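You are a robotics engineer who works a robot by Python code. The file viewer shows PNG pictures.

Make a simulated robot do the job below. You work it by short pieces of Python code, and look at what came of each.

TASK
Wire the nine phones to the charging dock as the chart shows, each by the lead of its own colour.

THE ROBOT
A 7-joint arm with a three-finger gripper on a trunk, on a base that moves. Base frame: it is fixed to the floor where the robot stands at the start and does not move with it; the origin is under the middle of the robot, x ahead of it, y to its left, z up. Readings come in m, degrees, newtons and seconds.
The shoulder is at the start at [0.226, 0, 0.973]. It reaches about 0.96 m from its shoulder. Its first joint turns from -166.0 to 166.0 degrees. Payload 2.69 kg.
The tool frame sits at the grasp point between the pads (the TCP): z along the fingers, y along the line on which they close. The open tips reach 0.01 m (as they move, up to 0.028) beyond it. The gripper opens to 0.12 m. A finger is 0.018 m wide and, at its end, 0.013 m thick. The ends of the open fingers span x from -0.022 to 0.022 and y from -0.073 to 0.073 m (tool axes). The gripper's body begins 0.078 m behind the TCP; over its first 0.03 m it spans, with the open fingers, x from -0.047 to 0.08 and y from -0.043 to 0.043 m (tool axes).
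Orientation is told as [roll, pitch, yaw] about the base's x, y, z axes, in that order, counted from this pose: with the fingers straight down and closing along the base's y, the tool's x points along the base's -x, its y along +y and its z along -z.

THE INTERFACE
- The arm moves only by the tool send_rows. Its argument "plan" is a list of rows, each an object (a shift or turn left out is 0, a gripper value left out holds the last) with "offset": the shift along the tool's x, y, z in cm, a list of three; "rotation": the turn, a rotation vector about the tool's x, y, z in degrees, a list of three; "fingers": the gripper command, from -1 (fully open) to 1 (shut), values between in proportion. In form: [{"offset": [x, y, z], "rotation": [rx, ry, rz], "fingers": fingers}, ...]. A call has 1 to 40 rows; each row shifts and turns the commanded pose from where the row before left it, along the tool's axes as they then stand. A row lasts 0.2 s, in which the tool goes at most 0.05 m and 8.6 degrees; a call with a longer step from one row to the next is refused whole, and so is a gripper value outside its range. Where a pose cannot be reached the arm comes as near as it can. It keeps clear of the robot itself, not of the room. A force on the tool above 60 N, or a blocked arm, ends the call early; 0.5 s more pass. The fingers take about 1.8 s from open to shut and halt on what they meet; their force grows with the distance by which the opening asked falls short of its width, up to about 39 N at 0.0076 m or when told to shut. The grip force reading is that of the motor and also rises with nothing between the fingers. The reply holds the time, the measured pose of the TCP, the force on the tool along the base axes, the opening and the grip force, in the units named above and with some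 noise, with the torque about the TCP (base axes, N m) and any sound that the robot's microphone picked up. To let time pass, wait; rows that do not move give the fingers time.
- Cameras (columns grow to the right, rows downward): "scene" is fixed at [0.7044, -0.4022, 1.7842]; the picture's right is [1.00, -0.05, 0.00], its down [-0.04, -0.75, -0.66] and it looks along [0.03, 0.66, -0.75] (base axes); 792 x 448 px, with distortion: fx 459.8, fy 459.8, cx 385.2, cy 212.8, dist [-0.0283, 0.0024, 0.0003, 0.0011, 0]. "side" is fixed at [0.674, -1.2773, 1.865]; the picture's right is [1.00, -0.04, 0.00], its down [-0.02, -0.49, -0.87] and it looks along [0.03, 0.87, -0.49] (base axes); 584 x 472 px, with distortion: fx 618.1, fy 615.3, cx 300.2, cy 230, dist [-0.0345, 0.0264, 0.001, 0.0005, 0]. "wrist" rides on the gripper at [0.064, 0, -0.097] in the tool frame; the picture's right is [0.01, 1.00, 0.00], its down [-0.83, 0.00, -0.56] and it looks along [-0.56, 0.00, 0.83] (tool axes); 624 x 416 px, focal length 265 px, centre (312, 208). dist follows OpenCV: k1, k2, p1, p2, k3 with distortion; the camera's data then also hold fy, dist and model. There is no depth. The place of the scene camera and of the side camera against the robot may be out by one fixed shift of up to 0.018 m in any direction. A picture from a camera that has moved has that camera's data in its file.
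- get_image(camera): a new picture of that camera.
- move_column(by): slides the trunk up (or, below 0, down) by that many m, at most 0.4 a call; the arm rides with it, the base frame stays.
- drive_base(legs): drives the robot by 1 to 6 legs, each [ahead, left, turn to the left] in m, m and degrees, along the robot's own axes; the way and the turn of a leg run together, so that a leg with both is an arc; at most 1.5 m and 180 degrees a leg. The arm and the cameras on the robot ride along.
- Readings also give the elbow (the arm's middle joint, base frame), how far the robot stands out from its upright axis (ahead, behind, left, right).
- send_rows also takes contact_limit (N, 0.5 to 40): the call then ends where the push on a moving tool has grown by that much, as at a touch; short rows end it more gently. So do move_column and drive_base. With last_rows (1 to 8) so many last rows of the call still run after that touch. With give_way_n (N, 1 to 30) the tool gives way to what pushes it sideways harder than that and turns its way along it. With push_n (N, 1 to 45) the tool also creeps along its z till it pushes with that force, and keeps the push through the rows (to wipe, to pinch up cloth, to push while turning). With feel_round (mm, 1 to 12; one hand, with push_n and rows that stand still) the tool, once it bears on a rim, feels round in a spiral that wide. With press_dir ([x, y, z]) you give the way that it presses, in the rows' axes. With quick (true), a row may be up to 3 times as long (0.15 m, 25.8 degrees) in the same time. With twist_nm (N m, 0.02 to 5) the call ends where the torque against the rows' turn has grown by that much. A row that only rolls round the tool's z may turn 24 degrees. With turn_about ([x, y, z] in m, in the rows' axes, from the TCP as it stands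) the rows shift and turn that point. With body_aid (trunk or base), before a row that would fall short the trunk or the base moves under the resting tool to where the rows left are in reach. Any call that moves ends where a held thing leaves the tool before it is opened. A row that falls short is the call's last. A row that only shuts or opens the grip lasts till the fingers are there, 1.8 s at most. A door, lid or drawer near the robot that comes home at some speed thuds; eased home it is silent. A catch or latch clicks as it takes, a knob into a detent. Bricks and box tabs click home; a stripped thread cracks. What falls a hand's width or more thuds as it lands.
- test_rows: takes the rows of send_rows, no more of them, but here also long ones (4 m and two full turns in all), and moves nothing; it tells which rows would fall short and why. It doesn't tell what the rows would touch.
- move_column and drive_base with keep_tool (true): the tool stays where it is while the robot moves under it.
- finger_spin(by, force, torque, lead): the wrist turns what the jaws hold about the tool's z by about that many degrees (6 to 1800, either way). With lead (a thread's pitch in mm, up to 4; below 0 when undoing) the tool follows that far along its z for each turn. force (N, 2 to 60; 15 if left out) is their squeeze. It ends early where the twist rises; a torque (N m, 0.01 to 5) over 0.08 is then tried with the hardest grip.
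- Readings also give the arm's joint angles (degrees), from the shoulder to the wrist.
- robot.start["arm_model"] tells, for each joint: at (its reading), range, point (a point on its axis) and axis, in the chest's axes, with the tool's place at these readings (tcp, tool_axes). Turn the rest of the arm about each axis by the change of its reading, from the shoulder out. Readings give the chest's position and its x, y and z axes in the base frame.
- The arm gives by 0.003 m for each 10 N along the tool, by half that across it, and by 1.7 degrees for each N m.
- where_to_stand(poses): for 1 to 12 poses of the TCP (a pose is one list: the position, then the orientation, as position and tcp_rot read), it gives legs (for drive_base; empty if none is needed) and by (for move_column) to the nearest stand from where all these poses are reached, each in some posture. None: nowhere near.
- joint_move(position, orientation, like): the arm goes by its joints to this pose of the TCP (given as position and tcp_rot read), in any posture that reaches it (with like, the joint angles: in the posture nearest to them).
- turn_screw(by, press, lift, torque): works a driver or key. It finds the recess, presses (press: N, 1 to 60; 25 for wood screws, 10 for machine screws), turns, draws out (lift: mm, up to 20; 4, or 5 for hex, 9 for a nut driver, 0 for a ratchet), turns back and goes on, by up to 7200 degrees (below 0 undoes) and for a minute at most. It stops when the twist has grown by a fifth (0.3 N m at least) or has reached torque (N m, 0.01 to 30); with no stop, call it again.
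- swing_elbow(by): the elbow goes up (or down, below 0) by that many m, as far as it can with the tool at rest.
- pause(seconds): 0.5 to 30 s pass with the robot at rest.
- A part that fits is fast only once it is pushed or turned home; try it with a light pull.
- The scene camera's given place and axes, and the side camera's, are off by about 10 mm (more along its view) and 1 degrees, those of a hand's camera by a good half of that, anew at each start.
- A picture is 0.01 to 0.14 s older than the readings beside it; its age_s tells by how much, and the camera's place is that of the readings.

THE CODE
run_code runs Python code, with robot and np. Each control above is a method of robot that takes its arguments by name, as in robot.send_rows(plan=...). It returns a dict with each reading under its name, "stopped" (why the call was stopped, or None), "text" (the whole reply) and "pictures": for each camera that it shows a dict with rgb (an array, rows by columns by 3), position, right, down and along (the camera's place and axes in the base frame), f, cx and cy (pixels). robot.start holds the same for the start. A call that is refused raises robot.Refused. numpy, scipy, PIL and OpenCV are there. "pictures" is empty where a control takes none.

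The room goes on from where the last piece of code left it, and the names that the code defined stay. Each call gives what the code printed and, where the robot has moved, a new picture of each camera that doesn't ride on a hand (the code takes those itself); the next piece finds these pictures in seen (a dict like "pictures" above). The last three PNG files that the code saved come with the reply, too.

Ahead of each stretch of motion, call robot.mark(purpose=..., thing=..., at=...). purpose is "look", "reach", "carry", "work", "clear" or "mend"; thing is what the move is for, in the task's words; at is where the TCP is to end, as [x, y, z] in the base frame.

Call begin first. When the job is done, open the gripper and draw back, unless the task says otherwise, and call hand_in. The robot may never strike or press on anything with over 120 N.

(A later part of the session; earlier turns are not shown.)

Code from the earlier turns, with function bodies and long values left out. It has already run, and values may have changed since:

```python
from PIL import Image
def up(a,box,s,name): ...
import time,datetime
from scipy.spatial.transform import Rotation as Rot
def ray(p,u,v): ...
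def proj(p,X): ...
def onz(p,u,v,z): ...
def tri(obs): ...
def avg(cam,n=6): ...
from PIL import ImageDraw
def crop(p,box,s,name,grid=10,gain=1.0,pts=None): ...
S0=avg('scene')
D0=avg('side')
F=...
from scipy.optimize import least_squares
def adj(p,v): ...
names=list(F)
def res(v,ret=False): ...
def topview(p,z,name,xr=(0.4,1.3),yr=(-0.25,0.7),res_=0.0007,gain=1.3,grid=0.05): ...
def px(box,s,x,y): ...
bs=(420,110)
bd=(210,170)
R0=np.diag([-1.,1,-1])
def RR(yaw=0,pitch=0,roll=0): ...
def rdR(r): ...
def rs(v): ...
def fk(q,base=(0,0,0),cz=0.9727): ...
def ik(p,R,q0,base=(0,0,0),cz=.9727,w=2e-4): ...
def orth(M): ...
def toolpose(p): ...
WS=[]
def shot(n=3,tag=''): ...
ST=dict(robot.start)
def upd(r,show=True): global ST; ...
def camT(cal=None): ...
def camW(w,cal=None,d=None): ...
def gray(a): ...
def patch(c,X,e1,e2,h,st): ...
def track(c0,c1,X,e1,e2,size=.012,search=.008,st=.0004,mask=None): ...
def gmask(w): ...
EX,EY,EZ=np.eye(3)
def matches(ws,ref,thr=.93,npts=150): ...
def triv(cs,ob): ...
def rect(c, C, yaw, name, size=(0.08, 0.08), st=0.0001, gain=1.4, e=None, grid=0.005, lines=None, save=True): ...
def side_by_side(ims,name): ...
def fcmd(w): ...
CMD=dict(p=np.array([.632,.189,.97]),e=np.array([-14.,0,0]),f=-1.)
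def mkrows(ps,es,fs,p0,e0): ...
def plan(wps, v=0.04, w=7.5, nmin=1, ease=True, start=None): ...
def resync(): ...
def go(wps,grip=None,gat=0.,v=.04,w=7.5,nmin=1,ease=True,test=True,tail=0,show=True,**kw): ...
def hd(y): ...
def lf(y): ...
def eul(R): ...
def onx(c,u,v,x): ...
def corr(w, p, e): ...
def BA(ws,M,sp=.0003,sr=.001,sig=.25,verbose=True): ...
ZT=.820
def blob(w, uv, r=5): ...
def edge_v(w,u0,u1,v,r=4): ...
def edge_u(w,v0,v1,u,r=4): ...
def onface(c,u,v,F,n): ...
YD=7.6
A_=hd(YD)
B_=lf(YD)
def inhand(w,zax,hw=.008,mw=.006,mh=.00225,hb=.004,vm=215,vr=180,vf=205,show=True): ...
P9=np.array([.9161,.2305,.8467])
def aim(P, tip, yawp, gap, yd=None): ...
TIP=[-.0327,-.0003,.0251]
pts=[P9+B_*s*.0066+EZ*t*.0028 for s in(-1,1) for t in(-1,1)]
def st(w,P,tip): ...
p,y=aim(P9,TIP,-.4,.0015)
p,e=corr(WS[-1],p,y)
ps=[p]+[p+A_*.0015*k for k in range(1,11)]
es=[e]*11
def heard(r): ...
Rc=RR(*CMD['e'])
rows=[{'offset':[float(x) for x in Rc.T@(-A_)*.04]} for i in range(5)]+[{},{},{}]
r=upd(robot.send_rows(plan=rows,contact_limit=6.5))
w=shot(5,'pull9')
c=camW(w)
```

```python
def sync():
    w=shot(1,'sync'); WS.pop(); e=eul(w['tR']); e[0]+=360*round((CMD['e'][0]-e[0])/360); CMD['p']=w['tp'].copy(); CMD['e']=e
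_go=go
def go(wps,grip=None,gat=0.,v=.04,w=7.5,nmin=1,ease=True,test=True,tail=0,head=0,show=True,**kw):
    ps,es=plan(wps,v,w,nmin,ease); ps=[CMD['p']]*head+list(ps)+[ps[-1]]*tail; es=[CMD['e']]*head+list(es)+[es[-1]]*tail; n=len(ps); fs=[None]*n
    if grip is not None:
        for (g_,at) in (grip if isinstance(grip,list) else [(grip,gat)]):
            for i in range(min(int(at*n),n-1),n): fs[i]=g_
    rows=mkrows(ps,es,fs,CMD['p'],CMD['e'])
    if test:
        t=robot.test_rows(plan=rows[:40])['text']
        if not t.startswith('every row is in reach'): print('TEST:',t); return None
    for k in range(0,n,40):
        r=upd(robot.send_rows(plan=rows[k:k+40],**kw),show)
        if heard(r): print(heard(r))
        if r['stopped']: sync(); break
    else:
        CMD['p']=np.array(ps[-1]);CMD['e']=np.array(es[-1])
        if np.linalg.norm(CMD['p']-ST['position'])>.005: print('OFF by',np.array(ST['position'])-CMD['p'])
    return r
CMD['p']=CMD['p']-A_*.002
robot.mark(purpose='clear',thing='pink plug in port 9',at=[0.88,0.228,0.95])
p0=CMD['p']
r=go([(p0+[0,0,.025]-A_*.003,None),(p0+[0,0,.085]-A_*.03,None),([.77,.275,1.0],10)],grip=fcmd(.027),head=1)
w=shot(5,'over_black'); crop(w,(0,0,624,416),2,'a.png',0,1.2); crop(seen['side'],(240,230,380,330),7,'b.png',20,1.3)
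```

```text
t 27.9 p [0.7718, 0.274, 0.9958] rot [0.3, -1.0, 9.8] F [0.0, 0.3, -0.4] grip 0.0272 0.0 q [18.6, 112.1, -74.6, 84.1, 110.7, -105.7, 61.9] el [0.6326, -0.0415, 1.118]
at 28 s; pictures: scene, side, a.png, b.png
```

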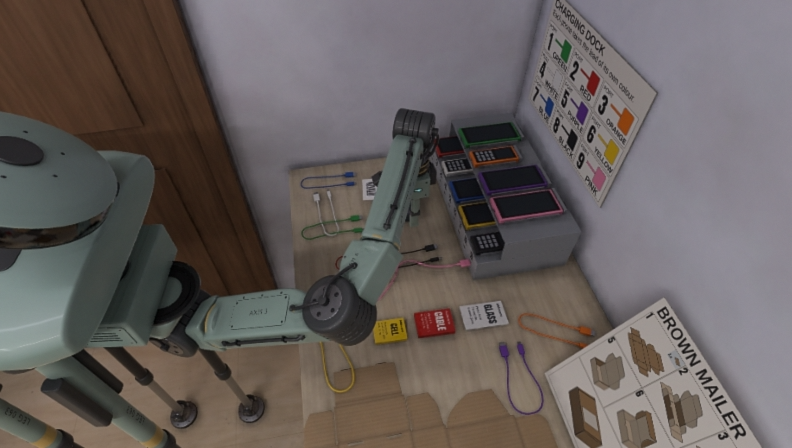

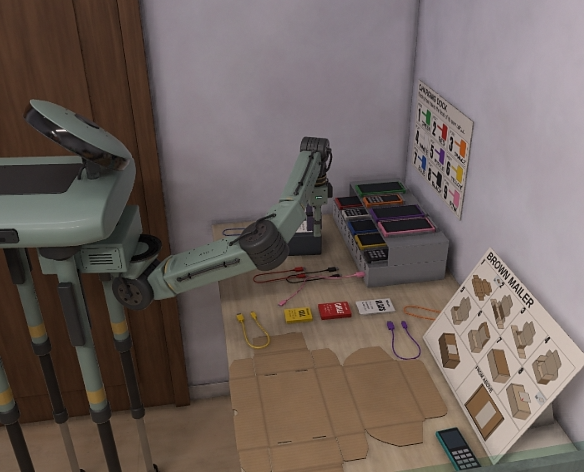

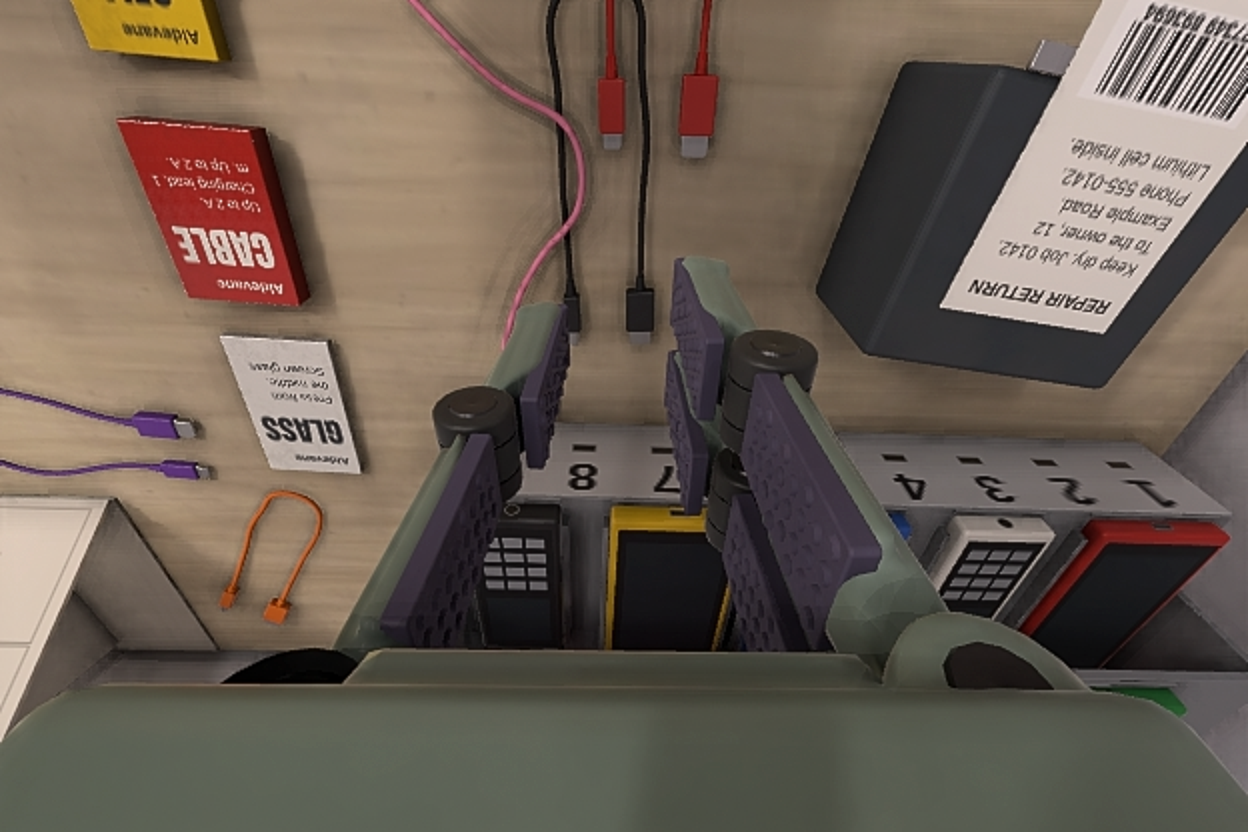

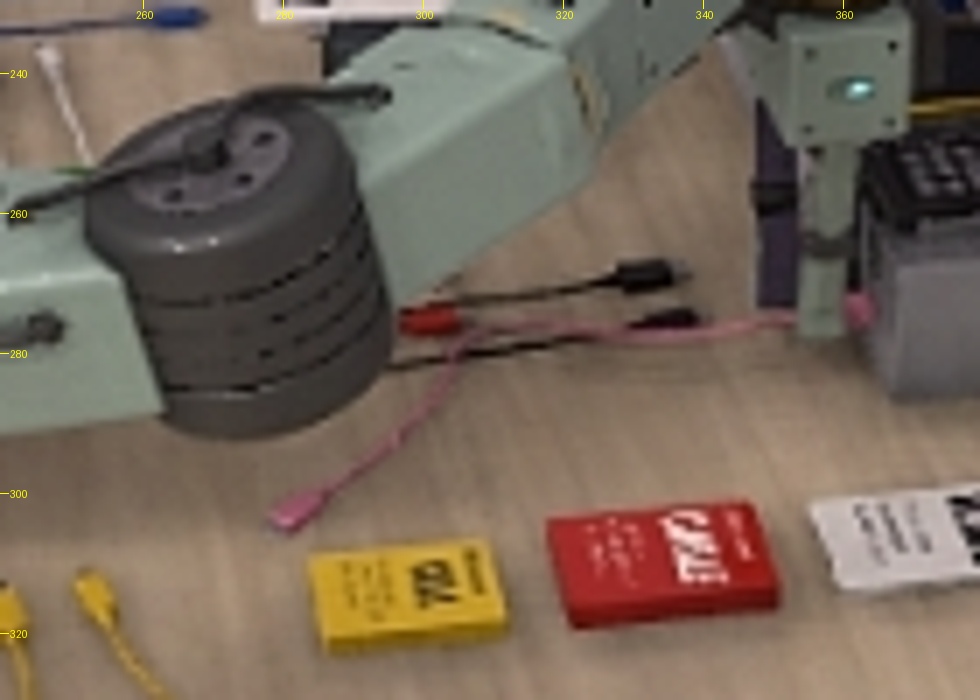

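```python
w=WS[-1]; print(w['tp'],eul(w['tR']),CMD)
# refit fixed cameras on wrist-measured points
c1=camW(WS[0]); pts3=[onz(c1,*F[k][2],ZT+.006) for k in names]
def refit(p0,idx,extra):
    def f(v):
        p=adj(p0,v); r=[v[:3]/.015,v[3:]/.02]+[(proj(p,X_)-F[k][idx])/.5 for X_,k in zip(pts3,names)]+[(proj(p,X_)-uv)/s for X_,uv,s in extra]
        return np.concatenate(r)
    o=least_squares(f,np.zeros(6),x_scale=.01); print(o.x,o.cost); return o.x
vS=refit(S0,0,[([0.408,0.243,1.105],[233.5,193.5],2),([.9207,.1975,.82],px(bs,7,372,1186),.7)])
vD=refit(D0,1,[([0.408,0.243,1.105],[184.7,198],1),([.9207,.1975,.82],px(bd,5,790,586),.7)])
def SC(p=None): return adj(p or avg('scene',4),vS)
def SD(p=None): return adj(p or avg('side',4),vD)
S2=SC();D2=SD()
topview(camW(w),ZT+.003,'a.png',xr=(.66,1.2),yr=(-.05,.68),res_=.0005)
topview(D2,ZT+.003,'b.png',xr=(.55,.95),yr=(.05,.4),res_=.0005)
topview(camW(WS[1]),ZT+.003,'c.png',xr=(.43,.93),yr=(-.1,.66),res_=.0005)
```

```text
[0.7725 0.2741 0.995 ] [ 9.6973 -0.9463  0.2605] {'p': array([0.77 , 0.275, 1.   ]), 'e': array([10.,  0., -0.]), 'f': 0.8166666666666667}
[-0.0072 -0.0012 -0.0147 -0.0074  0.0147  0.0153] 9.744354982433133
[-0.0047 -0.0054 -0.0091 -0.0061  0.009  -0.0039] 4.808406746712856
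at 28 s; pictures: a.png, b.png, c.png
```

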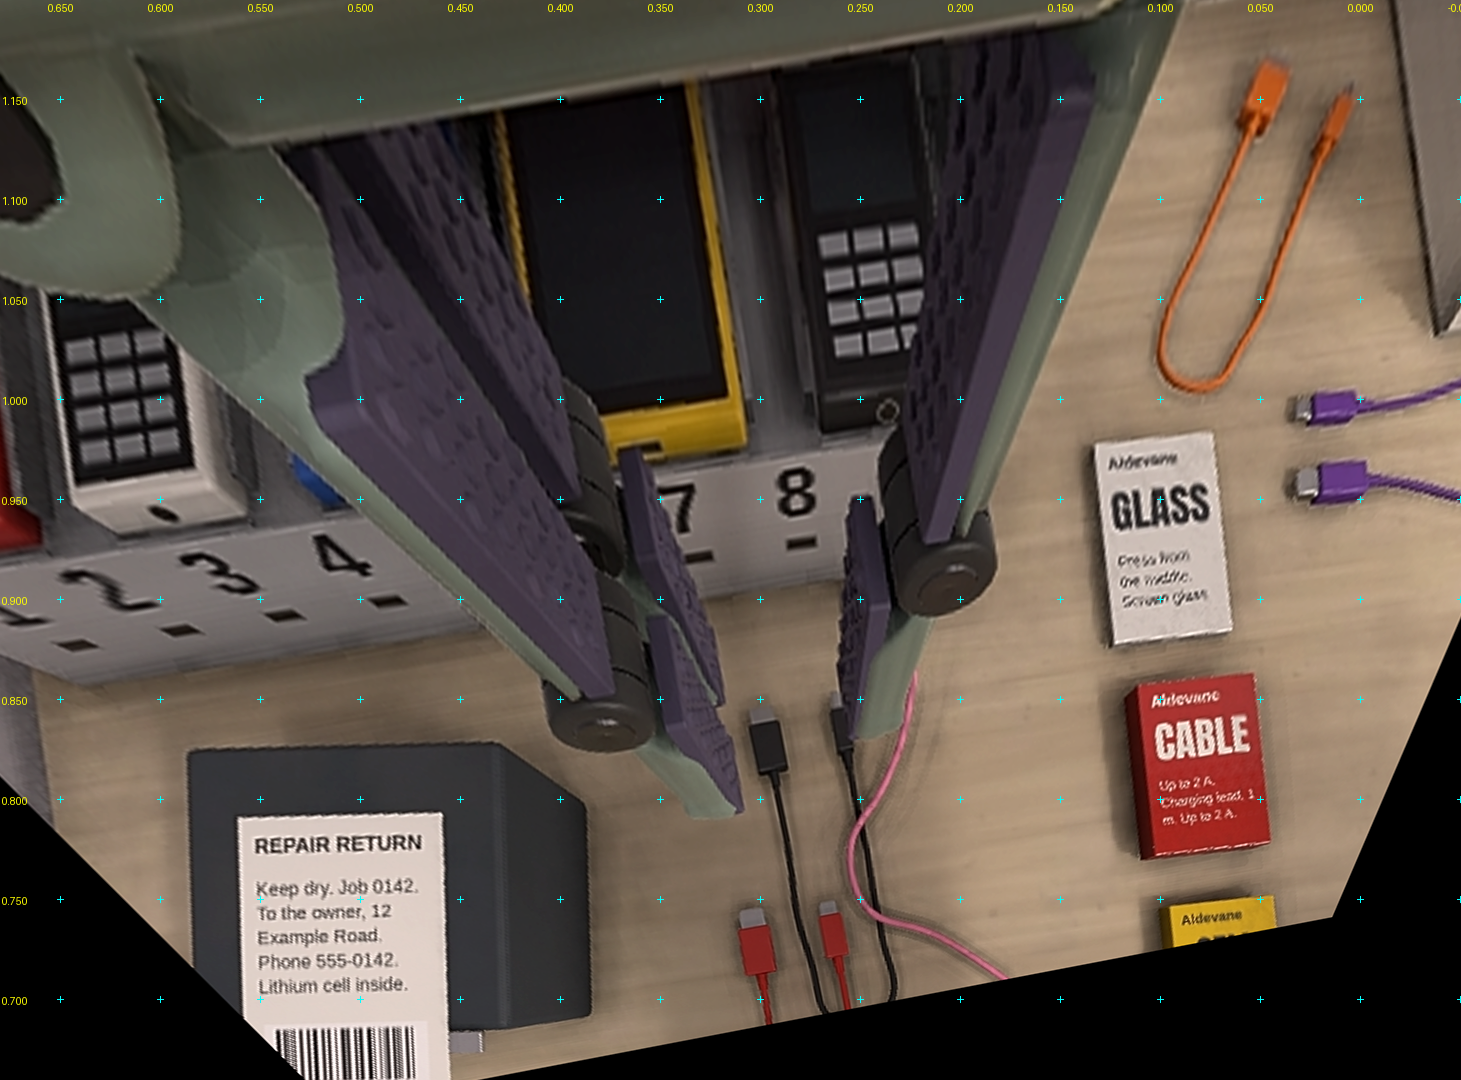

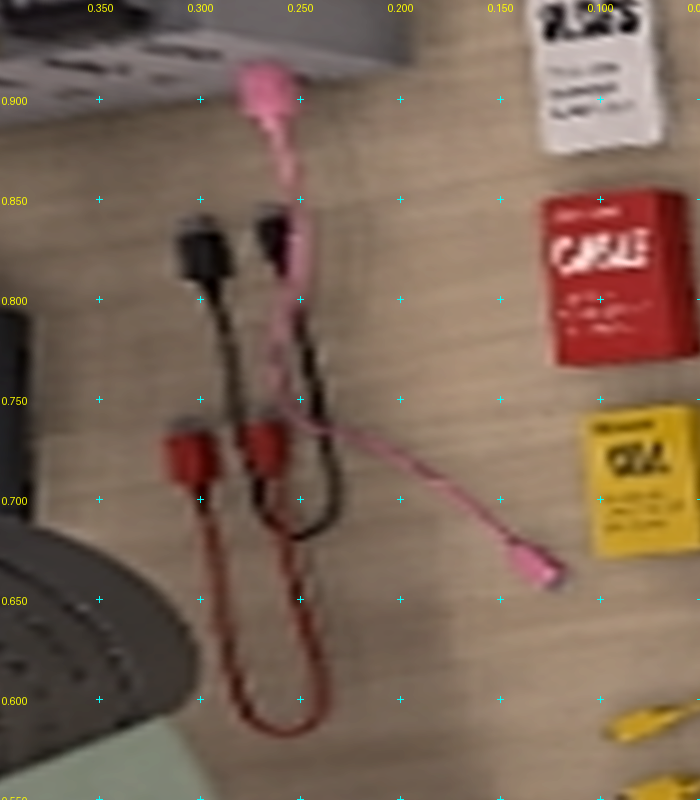

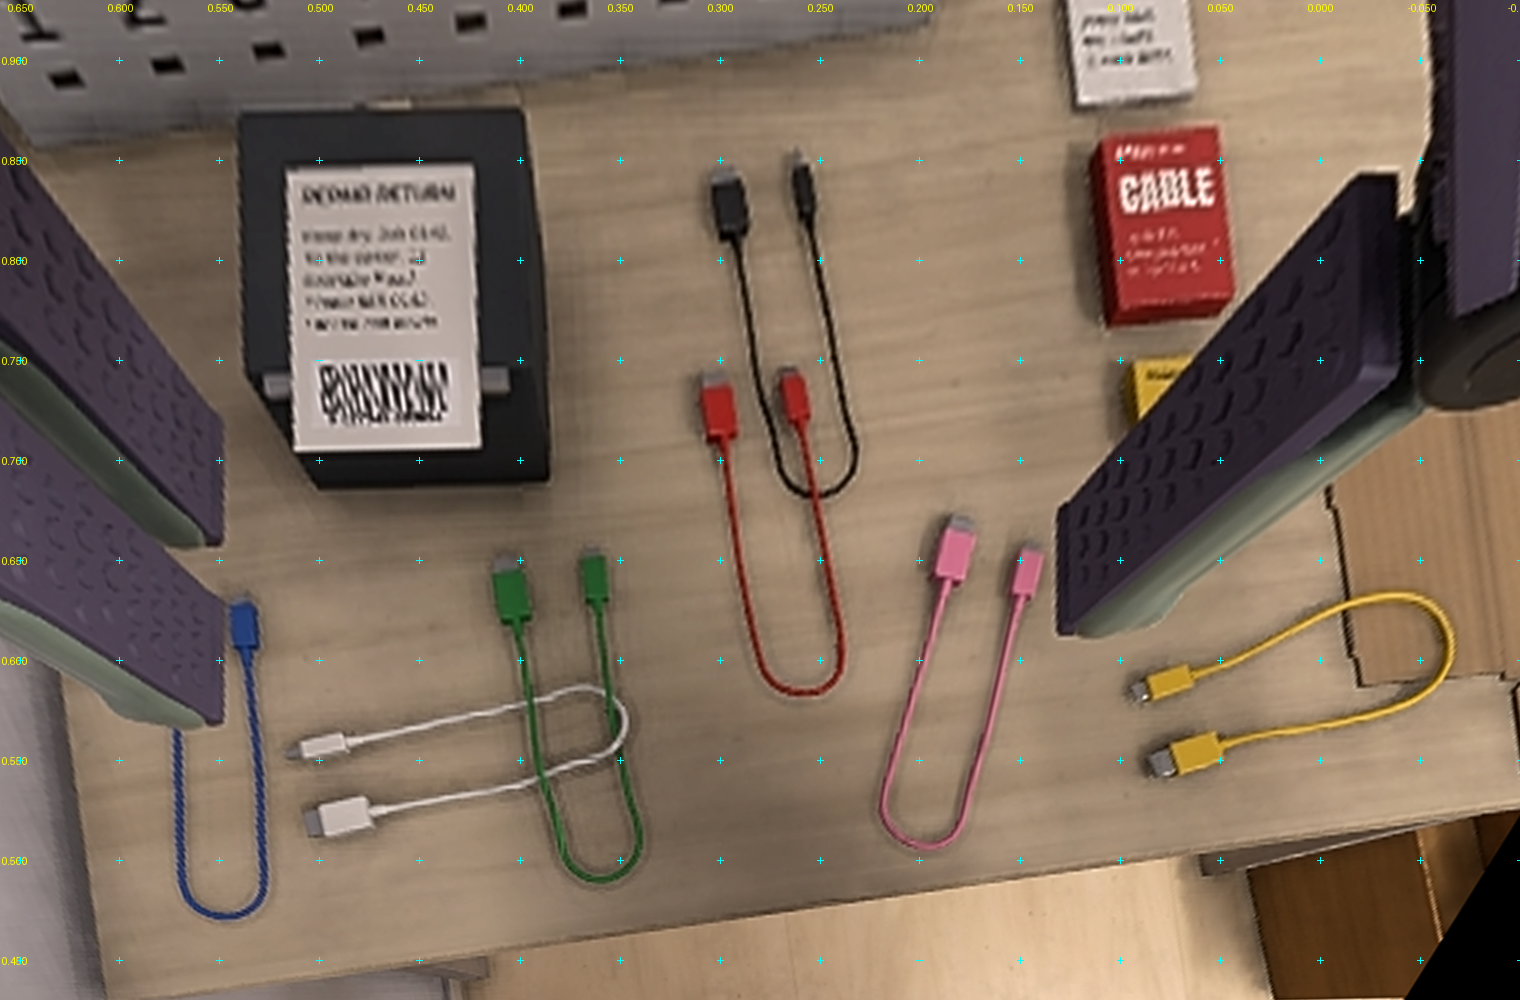

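```python
import mujoco
from scipy.interpolate import splprep,splev
def tv(x,y): return np.array([.93-y*.0005,.66-x*.0005])
LE={ # from A body rear round to C body rear (picture c)
'pink':[(950,582),(940,620),(918,690),(895,765),(884,805),(895,835),(928,848),(958,832),(975,790),(995,700),(1020,598)],
'black':[(735,238),(745,300),(757,380),(772,440),(785,482),(815,496),(847,482),(856,450),(842,380),(825,300),(808,215)],
'red':[(722,440),(733,510),(745,600),(760,665),(780,689),(806,693),(833,683),(841,650),(830,570),(815,485),(799,421)],
'green':[(515,622),(528,700),(540,775),(555,830),(570,868),(600,880),(630,866),(640,835),(622,775),(608,700),(597,602)],
'white':[(372,811),(450,797),(530,783),(580,764),(612,752),(627,720),(612,695),(583,687),(520,707),(430,727),(347,742)],
'blue':[(175,648),(177,730),(180,800),(181,875),(192,905),(225,917),(257,905),(265,875),(262,800),(256,730),(246,648)],
'yellow':[(1222,745),(1270,735),(1340,723),(1405,708),(1440,683),(1452,645),(1435,608),(1395,595),(1335,613),(1260,650),(1192,674)]}
LE={k:np.array([tv(*p) for p in v]) for k,v in LE.items()}
LE['orange']=np.array([(1.137,.052),(1.10,.068),(1.06,.088),(1.03,.099),(1.012,.096),(1.004,.08),(1.012,.064),(1.035,.05),(1.07,.037),(1.10,.027),(1.122,.018)])
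LE['purple']=np.array([(.958,-.003),(.955,-.03),(.949,-.06),(.947,-.09),(.957,-.115),(.98,-.123),(1.004,-.111),(1.014,-.085),(1.007,-.05),(.998,-.02),(.996,.002)])
NS=20
def resamp(P,n=NS):
    tck,u=splprep(P.T,s=0); Q=np.array(splev(np.linspace(0,1,1000),tck)).T; s=np.r_[0,np.cumsum(np.linalg.norm(np.diff(Q,axis=0),axis=1))]
    t=np.linspace(0,s[-1],n+1); return np.c_[np.interp(t,s,Q[:,0]),np.interp(t,s,Q[:,1])],s[-1]
for k in LE: print(k,round(resamp(LE[k])[1],3))
OD=np.array([.9161,.2305,0])-B_*.033
def dk(a,b,z=0): return OD+A_*a+B_*b+EZ*(ZT+z)
def todk(X): X=np.array(X); d=np.r_[X[:2],0]-OD; return np.array([d@A_,d@B_])
PB={i:.033+.0476*(9-i) for i in range(1,10)}
COL={'pink':(255,120,170),'black':(0,0,0),'red':(220,30,30),'green':(20,150,40),'white':(255,255,255),'blue':(30,70,220),'yellow':(230,200,0),'orange':(255,130,0),'purple':(130,40,200)}
def build(leads,EI=1e-4,mu=.6,rho=.012,mC=.003,mA=.007):
    x=['<mujoco><option timestep="0.002" integrator="implicitfast" cone="elliptic" impratio="3"/><compiler angle="radian"/><default><geom friction="%g 0.001 0.0001" solref="0.006 1"/></default><worldbody>'%mu]
    x.append('<geom type="box" size=".375 1 .01" pos="%g %g %g" euler="0 0 %g"/>'%(*dk(-.065,0,-.01),np.radians(YD)))
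    def box(c,s,yaw): x.append('<geom type="box" pos="%g %g %g" size="%g %g %g" euler="0 0 %g"/>'%(*c,*s,np.radians(yaw)))
    box(dk(.12,.225,.035),(.119,.225,.035),YD); box(dk(.15,.225,.1),(.09,.225,.034),YD); box(dk(-.2,.478,.3),(.5,.01,.3),YD)
    box((.743,.444,ZT+.042),(.056,.059,.042),0); box((.708,.445,ZT+.086),(.05,.038,.001),0)
    box((.708,.068,ZT+.006),(.036,.026,.006),5); box((.81,.083,ZT+.009),(.04,.03,.009),5)
    eq=[]
    for k in leads:
        P,L=resamp(LE[k]); l=L/NS; rad=.0016; z=ZT+.004; P=np.c_[P,np.full(len(P),z)]
        hA=np.arctan2(*(P[0]-P[1])[1::-1]); hC=np.arctan2(*(P[-1]-P[-2])[1::-1]); e=EI*EIK.get(k,1)
        x.append('<body name="m%s" mocap="true" pos="%g %g %g" euler="0 0 %g"/>'%(k,*P[0],hA))
        x.append('<body name="A%s" pos="%g %g %g" euler="0 0 %g"><freejoint/><geom type="box" size=".0113 .008 .004" pos=".0113 0 0" mass="%g"/>'%(k,*P[0],hA,mA))
        prev=hA
        for i in range(NS):
            d=P[i+1]-P[i]; h=np.arctan2(d[1],d[0]); n=np.linalg.norm(d); kk=e/l*(3 if i==0 else 1)
            x.append('<body name="%s%d" pos="%g 0 0" euler="0 0 %g"><joint type="ball" stiffness="%g" damping="%g" armature="2e-7"/><geom type="capsule" size="%g" fromto="0 0 0 %g 0 0" mass="%g"/>'%(k,i,0 if i==0 else ln,h-prev,kk,kk*.04,rad,n,rho*n)); prev=h; ln=n
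        sz='.009 .004 .004' if k in('black','white','orange') else '.0105 .0056 .003'
        x.append('<body name="C%s" pos="%g 0 0"><geom type="box" size="%s" pos=".0105 0 0" mass="%g"/></body>'%(k,ln,sz,mC)+'</body>'*(NS+1))
        eq.append('<weld name="w%s" body1="m%s" body2="A%s" solref="0.01 1" active="false"/>'%(k,k,k))
    x.append('</worldbody><equality>'+''.join(eq)+'</equality></mujoco>')
    m=mujoco.MjModel.from_xml_string(''.join(x)); return m,mujoco.MjData(m)
EIK={}
def shape(m,d,k): return np.array([d.body('A'+k).xpos+d.body('A'+k).xmat.reshape(3,3)[:,0]*.022]+[d.body('%s%d'%(k,i)).xpos for i in range(NS)]+[d.body('C'+k).xpos,d.body('C'+k).xpos+d.body('C'+k).xmat.reshape(3,3)[:,0]*.022])
def simA(m,d,k,wps,v=.03,rec=None,settle=.6):
    # wps are TCP poses; the plug's rear is 1 mm ahead and 25 mm below the TCP
    b=d.body('A'+k); mid=m.body('m'+k).mocapid[0]; mujoco.mj_forward(m,d); Rm=b.xmat.reshape(3,3)
    y0=np.degrees(np.arctan2(Rm[1,0],Rm[0,0])); p0=b.xpos+[0,0,.025]
    d.mocap_pos[mid]=b.xpos; d.mocap_quat[mid]=b.xquat; d.eq_active[m.equality('w'+k).id]=1
    ps,es=plan(wps,v,start=dict(p=p0.copy(),e=np.array([y0,0,0]))); Y=np.c_[np.r_[[p0],ps],np.r_[[[y0,0,0]],es]]
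    for i in range(len(ps)):
        for j in range(10):
            y=Y[i]+(Y[i+1]-Y[i])*(j+1)/10; R=RR(*y[3:]); d.mocap_pos[mid]=y[:3]+R@[0,0,.025]; q=Rot.from_matrix(R@R0).as_quat(); d.mocap_quat[mid]=np.r_[q[3],q[:3]]
            mujoco.mj_step(m,d,10)
        if rec is not None: rec.append(shape(m,d,k))
    mujoco.mj_step(m,d,int(settle/.002))
def cinfo(m,d,k):
    Rm=d.body('C'+k).xmat.reshape(3,3); p=d.body('C'+k).xpos+Rm[:,0]*.0105
    return np.round(p,3),np.round(todk(p),3),'hd',round(np.degrees(np.arctan2(Rm[1,0],Rm[0,0]))),'up',round(Rm[2,2],2)
def draw(shapes,name,trails=(),S=1000):
    im=Image.new('RGB',(900,800),(190,170,140)); dr=ImageDraw.Draw(im); f=lambda p:((.7-p[1])*S,(1.22-p[0])*S)
    dr.polygon([f(dk(0,0)),f(dk(.24,0)),f(dk(.24,.45)),f(dk(0,.45))],fill=(130,130,135)); dr.line([f(dk(-.44,.468)),f(dk(.25,.468))],fill=(90,90,120),width=3); dr.line([f(dk(-.435,.468)),f(dk(-.435,-.4))],fill=(90,60,20),width=2)
    dr.rectangle([f((.799,.503)),f((.687,.385))],fill=(60,60,70)); dr.rectangle([f((.758,.483)),f((.658,.407))],fill=(230,230,230))
    dr.rectangle([f((.744,.094)),f((.672,.042))],fill=(220,190,0)); dr.rectangle([f((.85,.113)),f((.77,.053))],fill=(200,40,40)); dr.rectangle([f((.98,.13)),f((.88,.068))],fill=(230,230,230))
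    for i in PB: dr.text(f(dk(.015,PB[i]+.003)),str(i),fill=(0,0,0))
    for s in trails: dr.line([f(p) for p in s],fill=(120,120,120),width=1)
    for k,s in shapes:
        dr.line([f(p) for p in s],fill=COL[k],width=3); dr.line([f(p) for p in s[:2]],fill=COL[k],width=15); dr.line([f(p) for p in s[-2:]],fill=COL[k],width=10)
    if name: im.save(name)
    return im
def portT(i,gap=0): return dk(-.0235-gap,PB[i],.0517)
t0=time.time()
for EI,mu in [(5e-5,.6),(1e-4,.6),(2e-4,.6),(1e-4,1.),(2e-4,1.)]:
    m,d=build(['pink'],EI,mu); mujoco.mj_step(m,d,100)
    simA(m,d,'pink',[([.646,.188,.879],None),([.72,.195,.925],-5),([.846,.2205,.894],8)]); a=cinfo(m,d,'pink')
    simA(m,d,'pink',[([.88,.2257,.872],8),(portT(9),YD)],v=.01); s=shape(m,d,'pink'); i=s[:,1].argmax()
    print(EI,mu,a,'|',cinfo(m,d,'pink'),'bump',s[i],time.time()-t0)
```

```text
pink 0.29
black 0.297
red 0.292
green 0.296
white 0.295
blue 0.295
yellow 0.287
orange 0.293
purple 0.286
5e-05 0.6 (array([0.631, 0.133, 0.823]), array([-0.296, -0.026]), 'hd', -130, 'up', np.float64(1.0)) | (array([0.638, 0.138, 0.823]), array([-0.288, -0.022]), 'hd', -152, 'up', np.float64(1.0)) bump [0.7679 0.2386 0.8229] 1.2240126132965088
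0.0001 0.6 (array([0.654, 0.126, 0.823]), array([-0.274, -0.036]), 'hd', -122, 'up', np.float64(1.0)) | (array([0.665, 0.129, 0.823]), array([-0.263, -0.034]), 'hd', -138, 'up', np.float64(1.0)) bump [0.7705 0.2525 0.8239] 2.365424394607544
0.0002 0.6 (array([0.679, 0.13 , 0.824]), array([-0.248, -0.035]), 'hd', -113, 'up', np.float64(0.97)) | (array([0.7  , 0.129, 0.823]), array([-0.227, -0.039]), 'hd', -122, 'up', np.float64(1.0)) bump [0.776  0.2698 0.8246] 3.283231019973755
0.0001 1.0 (array([0.647, 0.137, 0.823]), array([-0.279, -0.024]), 'hd', -124, 'up', np.float64(1.0)) | (array([0.648, 0.139, 0.823]), array([-0.278, -0.022]), 'hd', -146, 'up', np.float64(1.0)) bump [0.7695 0.2485 0.824 ] 4.4069578647613525
0.0002 1.0 (array([0.66 , 0.143, 0.824]), array([-0.265, -0.02 ]), 'hd', -123, 'up', np.float64(0.97)) | (array([0.669, 0.142, 0.823]), array([-0.257, -0.022]), 'hd', -137, 'up', np.float64(1.0)) bump [0.7742 0.2646 0.8246] 5.24927020072937
at 28 s; pictures: none, as the robot has not moved
```

```python
ca=camW(WS[0]);cb=camW(WS[1]);cc=camW(WS[-1]);cd=camW(WS[2])
def h2(x,y): return (x/2-.5,y/2-.5)
for nm,ob in {'label FR':[(ca,*px((200,130),5,830,616)),(cb,*h2(704,430))],'label FL':[(ca,*px((200,130),5,1057,616)),(cb,*h2(805,430))],
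 'label BR':[(ca,*px((200,130),5,798,838)),(cb,*h2(696,537)),(cc,*h2(941,306))],'label BL':[(ca,*px((200,130),5,999,836)),(cb,*h2(783,537)),(cc,*h2(1103,333))],
 'top BR':[(ca,*px((200,130),5,738,873)),(cb,*h2(668,555)),(cc,*h2(862,352))],'top BL':[(ca,*px((200,130),5,1038,873)),(cb,*h2(800,555)),(cc,*h2(1102,387))]}.items():
    X_,e=tri(ob); print(nm,X_,todk(X_),e)
for nm,X_ in [('wall a',onz(cb,*h2(1044,78),ZT)),('wall b',onz(cb,*h2(985,310),ZT)),('wall c',onz(cc,*h2(1168,452),ZT)),('dock L',onz(cc,*h2(1137,441),ZT))]: print(nm,X_,todk(X_))
def setup(leads,**kw):
    m,d=build(leads,**{'EI':1.2e-4,'mu':.7,**kw})
    def pose(k,dz,axis=None,ang=0,about=None):
        a=m.jnt_qposadr[m.body('A'+k).jntadr[0]]; p=d.qpos[a:a+3].copy(); q=d.qpos[a+3:a+7].copy()
        if axis is not None:
            R=Rot.from_rotvec(np.array(axis)*np.radians(ang)); ab=np.r_[about,p[2]]; p=ab+R.apply(p-ab); qq=(R*Rot.from_quat(np.r_[q[1:],q[0]])).as_quat(); q=np.r_[qq[3],qq[:3]]
        d.qpos[a:a+3]=p+[0,0,dz]; d.qpos[a+3:a+7]=q
    if 'red' in leads: pose('red',.006)
    if 'green' in leads and 'white' in leads:
        pose('green',.008,hd(8),18,(.568,.354)); pose('white',.008,hd(100),18,(.568,.354))
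    mujoco.mj_step(m,d,400); return m,d
def cp(m,d): return mujoco.MjData(m) if d is None else __import__('copy').copy(d)
EIK.update(black=.7,white=.7,green=1.5,yellow=1.5,purple=1.5)
LS=['pink','red','black','green','white','blue']
t0=time.time(); m,d0=setup(LS)
simA(m,d0,'pink',[([.646,.188,.879],None),([.72,.195,.925],-5),([.846,.2205,.894],8),(portT(9),YD)])
print([ (k,shape(m,d0,k)[8:13,2]) for k in('green','white')])
ims=[]
for wps in [[([.70,.30,.93],None),([.66,.36,1.09],None),([.645,.47,1.10],12),([.68,.525,1.06],10),([.77,.545,.97],YD),(portT(2,.045)+[0,0,.02],YD)],
            [([.70,.30,.93],None),([.64,.36,1.09],None),([.60,.47,1.10],12),([.63,.52,1.08],10),([.76,.545,.97],YD),(portT(2,.045)+[0,0,.02],YD)]]:
    d=cp(m,d0); rec=[]; simA(m,d,'red',wps,rec=rec); simA(m,d,'red',[(portT(2),YD)],v=.01)
    print(cinfo(m,d,'red'),'Cz',[round(s[-1,2]-ZT,3) for s in rec],time.time()-t0)
    ims.append(draw([(k,shape(m,d,k)) for k in LS],None,rec).crop((0,250,700,800)))
side_by_side(ims,'a.png')
```

```text
label FR [0.6557 0.4053 0.8937] [-0.235   0.2407] [array([-0.2,  0.1]), array([ 0.2, -0.1])]
label FL [0.6541 0.4813 0.8941] [-0.2266  0.3163] [array([-0.1,  0. ]), array([ 0.2, -0. ])]
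label BR [0.7712 0.4092 0.894 ] [-0.12    0.2293] [array([ 0.3, -0.3]), array([-0.5,  0.1]), array([0.4, 0.3])]
label BL [0.7706 0.4863 0.8927] [-0.1104  0.3058] [array([-0. , -0.3]), array([-0.3, -0.1]), array([0.9, 0.9])]
top BR [0.7983 0.388  0.8907] [-0.0959  0.2047] [array([-0.2, -0. ]), array([0.2, 0.1]), array([ 0. , -0.1])]
top BL [0.7958 0.5074 0.8908] [-0.0826  0.3234] [array([-0.1, -0.3]), array([-0.2, -0.1]), array([0.8, 0.8])]
wall a [0.4296 0.6071 0.82  ] [-0.4324  0.4706]
wall b [0.586  0.6329 0.82  ] [-0.2739  0.4755]
wall c [0.8629 0.6705 0.82  ] [0.0055 0.4761]
dock L [0.8584 0.6425 0.82  ] [-0.0027  0.449 ]
[('green', array([0.8246, 0.8239, 0.823 , 0.8221, 0.8216])), ('white', array([0.8238, 0.8256, 0.8259, 0.8237, 0.8216]))]
(array([0.624, 0.487, 0.823]), array([-0.255,  0.325]), 'hd', -131, 'up', np.float64(1.0)) Cz [np.float64(0.003), np.float64(0.003), np.float64(0.004), np.float64(0.006), np.float64(0.006), np.float64(0.006), np.float64(0.005), np.float64(0.005), np.float64(0.003), np.float64(0.003), np.float64(0.003), np.float64(0.004), np.float64(0.012), np.float64(0.003), np.float64(0.001), np.float64(0.001), np.float64(0.001), np.float64(0.001), np.float64(0.001), np.float64(0.003), np.float64(0.006), np.float64(0.006), np.float64(0.006), np.float64(0.004), np.float64(0.004)] 13.64231562614441
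(array([0.608, 0.474, 0.823]), array([-0.273,  0.315]), 'hd', -139, 'up', np.float64(1.0)) Cz [np.float64(0.003), np.float64(0.003), np.float64(0.004), np.float64(0.006), np.float64(0.006), np.float64(0.006), np.float64(0.005), np.float64(0.005), np.float64(0.004), np.float64(0.003), np.float64(0.003), np.float64(0.004), np.float64(0.013), np.float64(0.004), np.float64(0.001), np.float64(0.001), np.float64(0.001), np.float64(0.001), np.float64(0.002), np.float64(0.004), np.float64(0.005), np.float64(0.009), np.float64(0.012), np.float64(0.012), np.float64(0.011), np.float64(0.009)] 25.88746666908264
at 28 s; pictures: a.png
```

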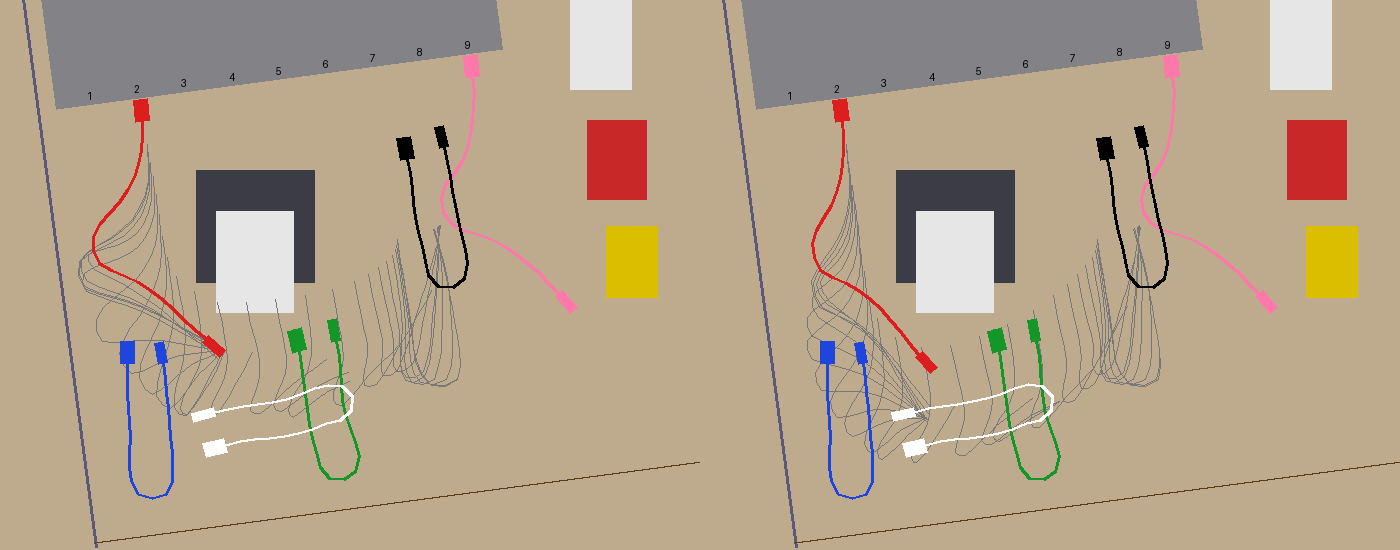

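```python
import inspect
_b=build
def build(leads,EI=1e-4,mu=.6,rho=.012,mC=.003,mA=.007):
    x=['<mujoco><option timestep="0.002" integrator="implicitfast" cone="elliptic" impratio="3"/><compiler angle="radian"/><default><geom friction="%g 0.001 0.0001" solref="0.006 1"/></default><worldbody>'%mu]
    x.append('<geom type="box" size=".375 1 .01" pos="%g %g %g" euler="0 0 %g"/>'%(*dk(-.065,0,-.01),np.radians(YD)))
    def box(c,s,yaw): x.append('<geom type="box" pos="%g %g %g" size="%g %g %g" euler="0 0 %g"/>'%(*c,*s,np.radians(yaw)))
    box(dk(.12,.225,.035),(.119,.225,.035),YD); box(dk(.15,.225,.1),(.09,.225,.034),YD); box(dk(-.2,.484,.3),(.5,.01,.3),YD)
    box((.742,.446,ZT+.036),(.056,.06,.036),1); box((.713,.445,ZT+.0735),(.058,.038,.001),1)
    box((.708,.068,ZT+.006),(.036,.026,.006),5); box((.81,.083,ZT+.009),(.04,.03,.009),5)
    eq=[]
    for k in leads:
        P,L=resamp(LE[k]); l=L/NS; rad=.0016; z=ZT+.004; P=np.c_[P,np.full(len(P),z)]
        hA=np.arctan2(*(P[0]-P[1])[1::-1]); e=EI*EIK.get(k,1)
        x.append('<body name="m%s" mocap="true" pos="%g %g %g" euler="0 0 %g"/><body name="n%s" mocap="true" pos="0 0 0"/>'%(k,*P[0],hA,k))
        x.append('<body name="A%s" pos="%g %g %g" euler="0 0 %g"><freejoint/><geom type="box" size=".0113 .008 .004" pos=".0113 0 0" mass="%g"/>'%(k,*P[0],hA,mA))
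        prev=hA
        for i in range(NS):
            d=P[i+1]-P[i]; h=np.arctan2(d[1],d[0]); n=np.linalg.norm(d); kk=e/l*(3 if i==0 else 1)
            x.append('<body name="%s%d" pos="%g 0 0" euler="0 0 %g"><joint type="ball" stiffness="%g" damping="%g" armature="2e-7"/><geom type="capsule" size="%g" fromto="0 0 0 %g 0 0" mass="%g"/>'%(k,i,0 if i==0 else ln,h-prev,kk,kk*.04,rad,n,rho*n)); prev=h; ln=n
        sz='.009 .004 .004' if k in('black','white','orange') else '.0105 .0056 .003'
        x.append('<body name="C%s" pos="%g 0 0"><geom type="box" size="%s" pos=".0105 0 0" mass="%g"/></body>'%(k,ln,sz,mC)+'</body>'*(NS+1))
        eq.append('<weld name="w%s" body1="m%s" body2="A%s" solref="0.01 1" active="false"/><weld name="v%s" body1="n%s" body2="C%s" relpose="0 0 0 1 0 0 0" solref="0.01 1" active="false"/>'%(k,k,k,k,k,k))
    x.append('</worldbody><equality>'+''.join(eq)+'</equality></mujoco>')
    m=mujoco.MjModel.from_xml_string(''.join(x)); return m,mujoco.MjData(m)
def simA(m,d,k,wps,v=.03,rec=None,settle=.6,end='A'):
    b=d.body(end+k); mid=m.body(('m' if end=='A' else 'n')+k).mocapid[0]; mujoco.mj_forward(m,d); Rm=b.xmat.reshape(3,3)
    y0=np.degrees(np.arctan2(Rm[1,0],Rm[0,0])); p0=b.xpos+[0,0,.025]
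    ys=[e for p,e in wps if e is not None]
    if ys: y1=np.atleast_1d(ys[0])[0]; y0+=360*round((y1-y0)/360)
    R_=RR(y0)@R0; Roff=R_.T@Rm
    d.mocap_pos[mid]=b.xpos; d.mocap_quat[mid]=b.xquat; d.eq_active[m.equality(('w' if end=='A' else 'v')+k).id]=1
    ps,es=plan(wps,v,start=dict(p=p0.copy(),e=np.array([y0,0,0]))); Y=np.c_[np.r_[[p0],ps],np.r_[[[y0,0,0]],es]]
    for i in range(len(ps)):
        for j in range(10):
            y=Y[i]+(Y[i+1]-Y[i])*(j+1)/10; R=RR(*y[3:]); d.mocap_pos[mid]=y[:3]+R@[0,0,.025]; q=Rot.from_matrix(R@R0@Roff).as_quat(); d.mocap_quat[mid]=np.r_[q[3],q[:3]]
            mujoco.mj_step(m,d,10)
        if rec is not None: rec.append(shape(m,d,k))
    mujoco.mj_step(m,d,int(settle/.002))
def pre(i): return (portT(i,.044)+[0,0,.02],YD)
def trial(m,d0,k,wps,port,LS,v=.03):
    d=cp(m,d0); rec=[]; simA(m,d,k,wps+[pre(port)],rec=rec,v=v); simA(m,d,k,[(portT(port),YD)],v=.01)
    print(k,cinfo(m,d,k),'Cz',' '.join('%d'%round((s[-1,2]-ZT)*1000) for s in rec))
    return d,draw([(k,shape(m,d,k)) for k in LS],None,rec).crop((0,250,700,800))
m,d0=setup(LS)
simA(m,d0,'pink',[([.646,.188,.879],None),([.72,.195,.925],-5),([.846,.2205,.894],8),(portT(9),YD)])
bw=[([.605,.562,.93],None),([.615,.51,1.10],None),([.635,.42,1.135],5),([.655,.365,1.11],YD),([.70,.345,1.04],YD),([.775,.325,.955],YD)]
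d1,i1=trial(m,d0,'blue',bw,7,LS)
gw=[([.62,.405,.93],None),([.61,.45,1.10],None),([.62,.53,1.135],5),([.635,.585,1.11],YD),([.675,.59,1.04],YD),([.745,.592,.955],YD)]
d2,i2=trial(m,d1,'green',gw,1,LS)
side_by_side([i1,i2],'a.png')
```

```text
blue (array([0.617, 0.308, 0.823]), array([-0.286,  0.149]), 'hd', -161, 'up', np.float64(1.0)) Cz 3 3 4 6 5 5 5 4 2 6 26 35 33 32 12 1 1 0 0 0 1 2 2 3 4 5
green (array([0.614, 0.487, 0.839]), array([-0.266,  0.327]), 'hd', -135, 'up', np.float64(0.94)) Cz 3 4 5 6 6 5 5 4 4 29 37 54 61 60 45 44 20 7 8 9 9 10 11 12 12
at 28 s; pictures: a.png
```

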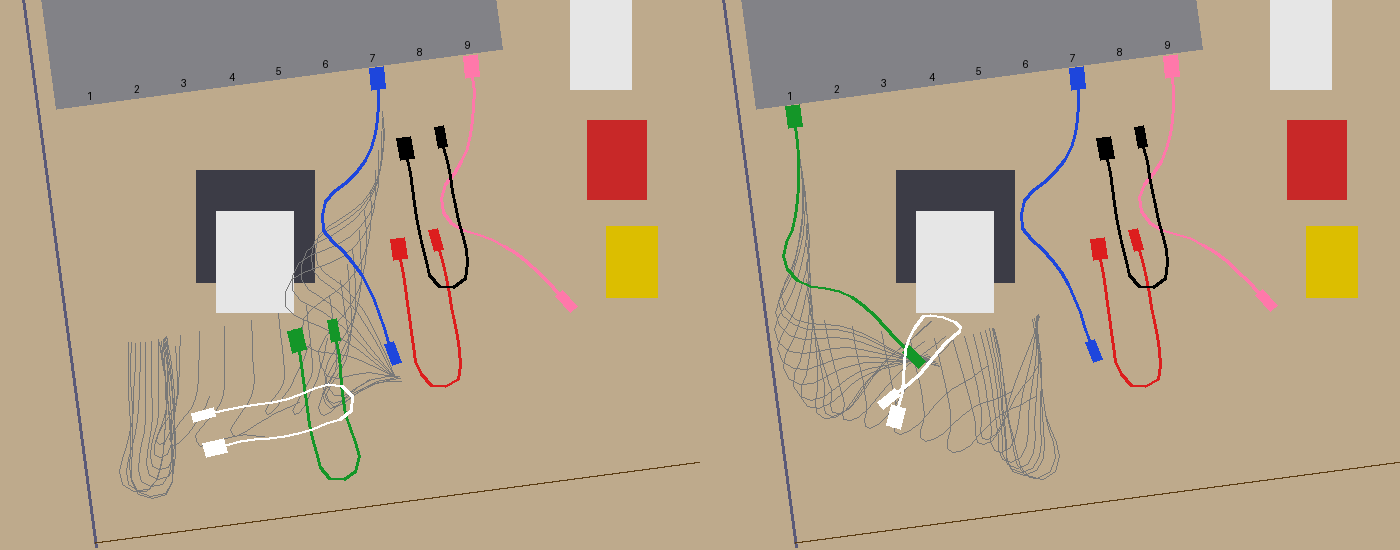

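```python
def labeldist(rec):
    o=[]
    for s in rec:
        q=np.abs(s-[.713,.445,ZT+.0735])-[.058,.038,.001]; o.append(np.linalg.norm(np.clip(q,0,None),axis=1).min())
    return round(min(o),3)
def trial(m,d0,k,wps,port,LS,v=.03):
    d=cp(m,d0); rec=[]; simA(m,d,k,wps+[pre(port)],rec=rec,v=v); simA(m,d,k,[(portT(port),YD)],v=.01)
    print(k,cinfo(m,d,k),'label',labeldist(rec),'Cz',' '.join('%d'%round((s[-1,2]-ZT)*1000) for s in rec))
    return d,draw([(k,shape(m,d,k)) for k in LS],None,rec).crop((0,250,700,800))
bw=[([.605,.562,.93],None),([.612,.52,1.10],None),([.625,.43,1.135],5),([.65,.36,1.11],YD),([.705,.325,1.045],YD),([.78,.305,.96],YD)]
d1,i1=trial(m,d0,'blue',bw,7,LS); i1.save('a.png')
BASE=ST['robot x, y, heading']; q=np.array(ST['joint angles'])
for p,y in [([.602,.572,.85],2)]+bw+[pre(7)]:
    q,err,el=ik(np.array(p),RR(y or 2),q,BASE,1.032); print(np.round(q),round(err,4),el)
```

```text
blue (array([0.625, 0.318, 0.823]), array([-0.277,  0.158]), 'hd', 165, 'up', np.float64(-1.0)) label 0.072 Cz 3 3 4 6 5 5 5 4 2 4 21 29 38 33 18 4 1 0 0 0 2 5 5 6 6 6 7
[-24.  97. -91.  73.  97. -91.  95.] 0.0 [0.6132 0.2105 1.0748]
[-24. 103. -87.  71. 101. -97.  94.] 0.0 [0.609  0.2039 1.114 ]
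[ -23.  116.  -79.   62.  109. -111.   89.] 0.0 [0.5846 0.1879 1.1946]
[  -7.  119.  -72.   75.  115. -113.   87.] 0.0 [0.6055 0.1035 1.2159]
[   6.  115.  -67.   87.  115. -112.   84.] 0.0 [0.6254 0.0316 1.1956]
[  12.  108.  -71.   90.  109. -108.   77.] 0.0 [ 0.6403 -0.0086  1.1564]
[  14.  101.  -78.   86.  101. -103.   67.] 0.0 [ 0.652  -0.0226  1.1106]
[ 10.  97. -84.  75.  95. -98.  59.] 0.0 [0.6608 0.0038 1.0767]
at 28 s; pictures: a.png
```

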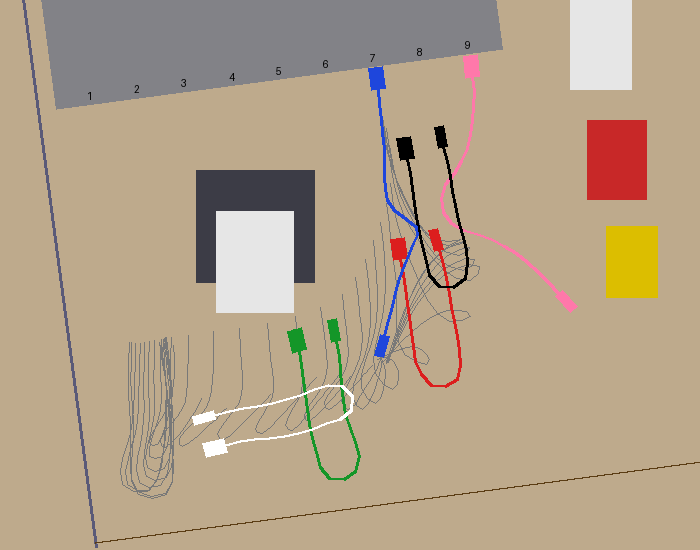

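```python
import os; print(os.cpu_count())
VAR=[dict(EI=1.2e-4,mu=.7),dict(EI=.7e-4,mu=.5),dict(EI=2e-4,mu=1.),dict(EI=1.5e-4,mu=.5,mC=.005),dict(EI=1.0e-4,mu=.9,mC=.002)]
_MC={}
def robust(k,wps,port,v=.03,show=True,leads=None):
    out=[];sh=[]
    for i,va in enumerate(VAR):
        key=(k,i,tuple(leads or ()))
        if key not in _MC: _MC[key]=setup(leads or [k],**va)
        m,d=_MC[key]; d=cp(m,d); rec=[]; simA(m,d,k,wps+[pre(port)],rec=rec,v=v,settle=.3); simA(m,d,k,[(portT(port),YD)],v=.012,settle=.3)
        c=cinfo(m,d,k); s=shape(m,d,k); kk=todk(s[11]); sh+=[(j,shape(m,d,j)) for j in (leads or [k])]
        out.append('(%.3f %.3f h%d u%.1f k%.3f L%.3f)'%(*c[1],c[3],c[5],kk[1],labeldist(rec)))
    if show: print(' '.join(out))
    return sh
t0=time.time()
for yw,ty,my in [(-25,.325,.33),(-40,.31,.335),(-40,.33,.335),(-55,.31,.335)]:
    bw=[([.605,.562,.93],None),([.612,.52,1.10],None),([.625,.42,1.135],yw*.5),([.65,ty+.01,1.125],yw),([.665,ty,1.08],yw),([.715,my,1.02],yw*.6),([.78,.325,.95],-3)]
    print(yw,ty,my); sh=robust('blue',bw,7)
print(time.time()-t0)
```

```text
2
-25 0.325 0.33
(-0.252 0.153 h-162 u0.4 k0.205 L0.002) (-0.289 0.177 h-170 u1.0 k0.204 L0.001) (-0.258 0.140 h166 u-1.0 k0.110 L0.049) (-0.273 0.153 h-163 u1.0 k0.207 L0.003) (-0.244 0.154 h-156 u0.7 k0.209 L0.002)
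-40 0.31 0.335
(-0.242 0.161 h-161 u0.4 k0.208 L0.008) (-0.293 0.145 h-163 u1.0 k0.192 L0.003) (-0.249 0.140 h163 u-1.0 k0.107 L0.048) (-0.258 0.148 h-159 u0.7 k0.206 L0.005) (-0.251 0.152 h-162 u0.4 k0.205 L0.001)
-40 0.33 0.335
(-0.252 0.153 h156 u-1.0 k0.091 L0.052) (-0.274 0.193 h174 u0.2 k0.206 L0.002) (-0.261 0.155 h162 u-1.0 k0.115 L0.051) (-0.271 0.168 h-170 u0.8 k0.206 L0.002) (-0.247 0.152 h157 u-0.6 k0.071 L0.047)
-55 0.31 0.335
(-0.252 0.166 h152 u-1.0 k0.095 L0.043) (-0.291 0.157 h-165 u1.0 k0.198 L0.001) (-0.246 0.149 h157 u-0.9 k0.091 L0.051) (-0.243 0.171 h151 u-0.9 k0.094 L0.045) (-0.269 0.167 h-171 u0.7 k0.206 L0.002)
31.517477989196777
at 28 s; pictures: none, as the robot has not moved
```

```python
def run_seq(seq,leads,VARS=VAR,v=.03,watch=None):
    sh=[];ds=[]
    for i,va in enumerate(VARS):
        key=(str(va),tuple(leads))
        if key not in _MC: _MC[key]=setup(leads,**va)
        m,d=_MC[key]; d=cp(m,d); L=1; o=''
        for k,wps,port in seq:
            rec=[]; simA(m,d,k,wps+[pre(port)],rec=rec,v=v,settle=.3); simA(m,d,k,[(portT(port),YD)],v=.012,settle=.3); L=min(L,labeldist(rec))
        for k in (watch or leads):
            c=cinfo(m,d,k); o+='%s(%.3f %.3f h%d u%.1f k%.3f) '%(k,*c[1],c[3],c[5],todk(shape(m,d,k)[11])[1])
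        print(o,'L',L); sh+=[(j,shape(m,d,j)) for j in leads]; ds.append((m,d))
    return sh,ds
def show(*shs): side_by_side([draw(s,None).crop((0,250,700,800)) for s in shs],'a.png')
rw1=[([.70,.30,.93],None),([.66,.35,1.10],None),([.63,.45,1.135],8),([.62,.535,1.11],8),([.66,.56,1.04],YD),([.75,.555,.955],YD)]
s1,_=run_seq([('red',rw1,2)],['red'])
rw2=[([.73,.305,.885],None),([.80,.34,.91],YD),([.825,.42,.93],YD),([.815,.50,.92],YD)]
s2,_=run_seq([('red',rw2,2)],['red'])
show(s1,s2)
```

```text
red(-0.265 0.360 h153 u-0.6 k0.352)  L 0.016
red(-0.291 0.366 h-157 u1.0 k0.424)  L 0.048
red(-0.257 0.363 h173 u-1.0 k0.350)  L 0.024
red(-0.274 0.378 h171 u-1.0 k0.353)  L 0.005
red(-0.272 0.359 h-145 u1.0 k0.438)  L 0.047
red(-0.138 0.161 h-91 u0.3 k0.291)  L 0.002
red(-0.135 0.168 h-90 u0.2 k0.288)  L 0.002
red(-0.135 0.155 h-88 u0.4 k0.292)  L 0.002
red(-0.138 0.166 h-92 u0.2 k0.290)  L 0.002
red(-0.135 0.157 h-89 u0.3 k0.290)  L 0.002
at 28 s; pictures: a.png
```

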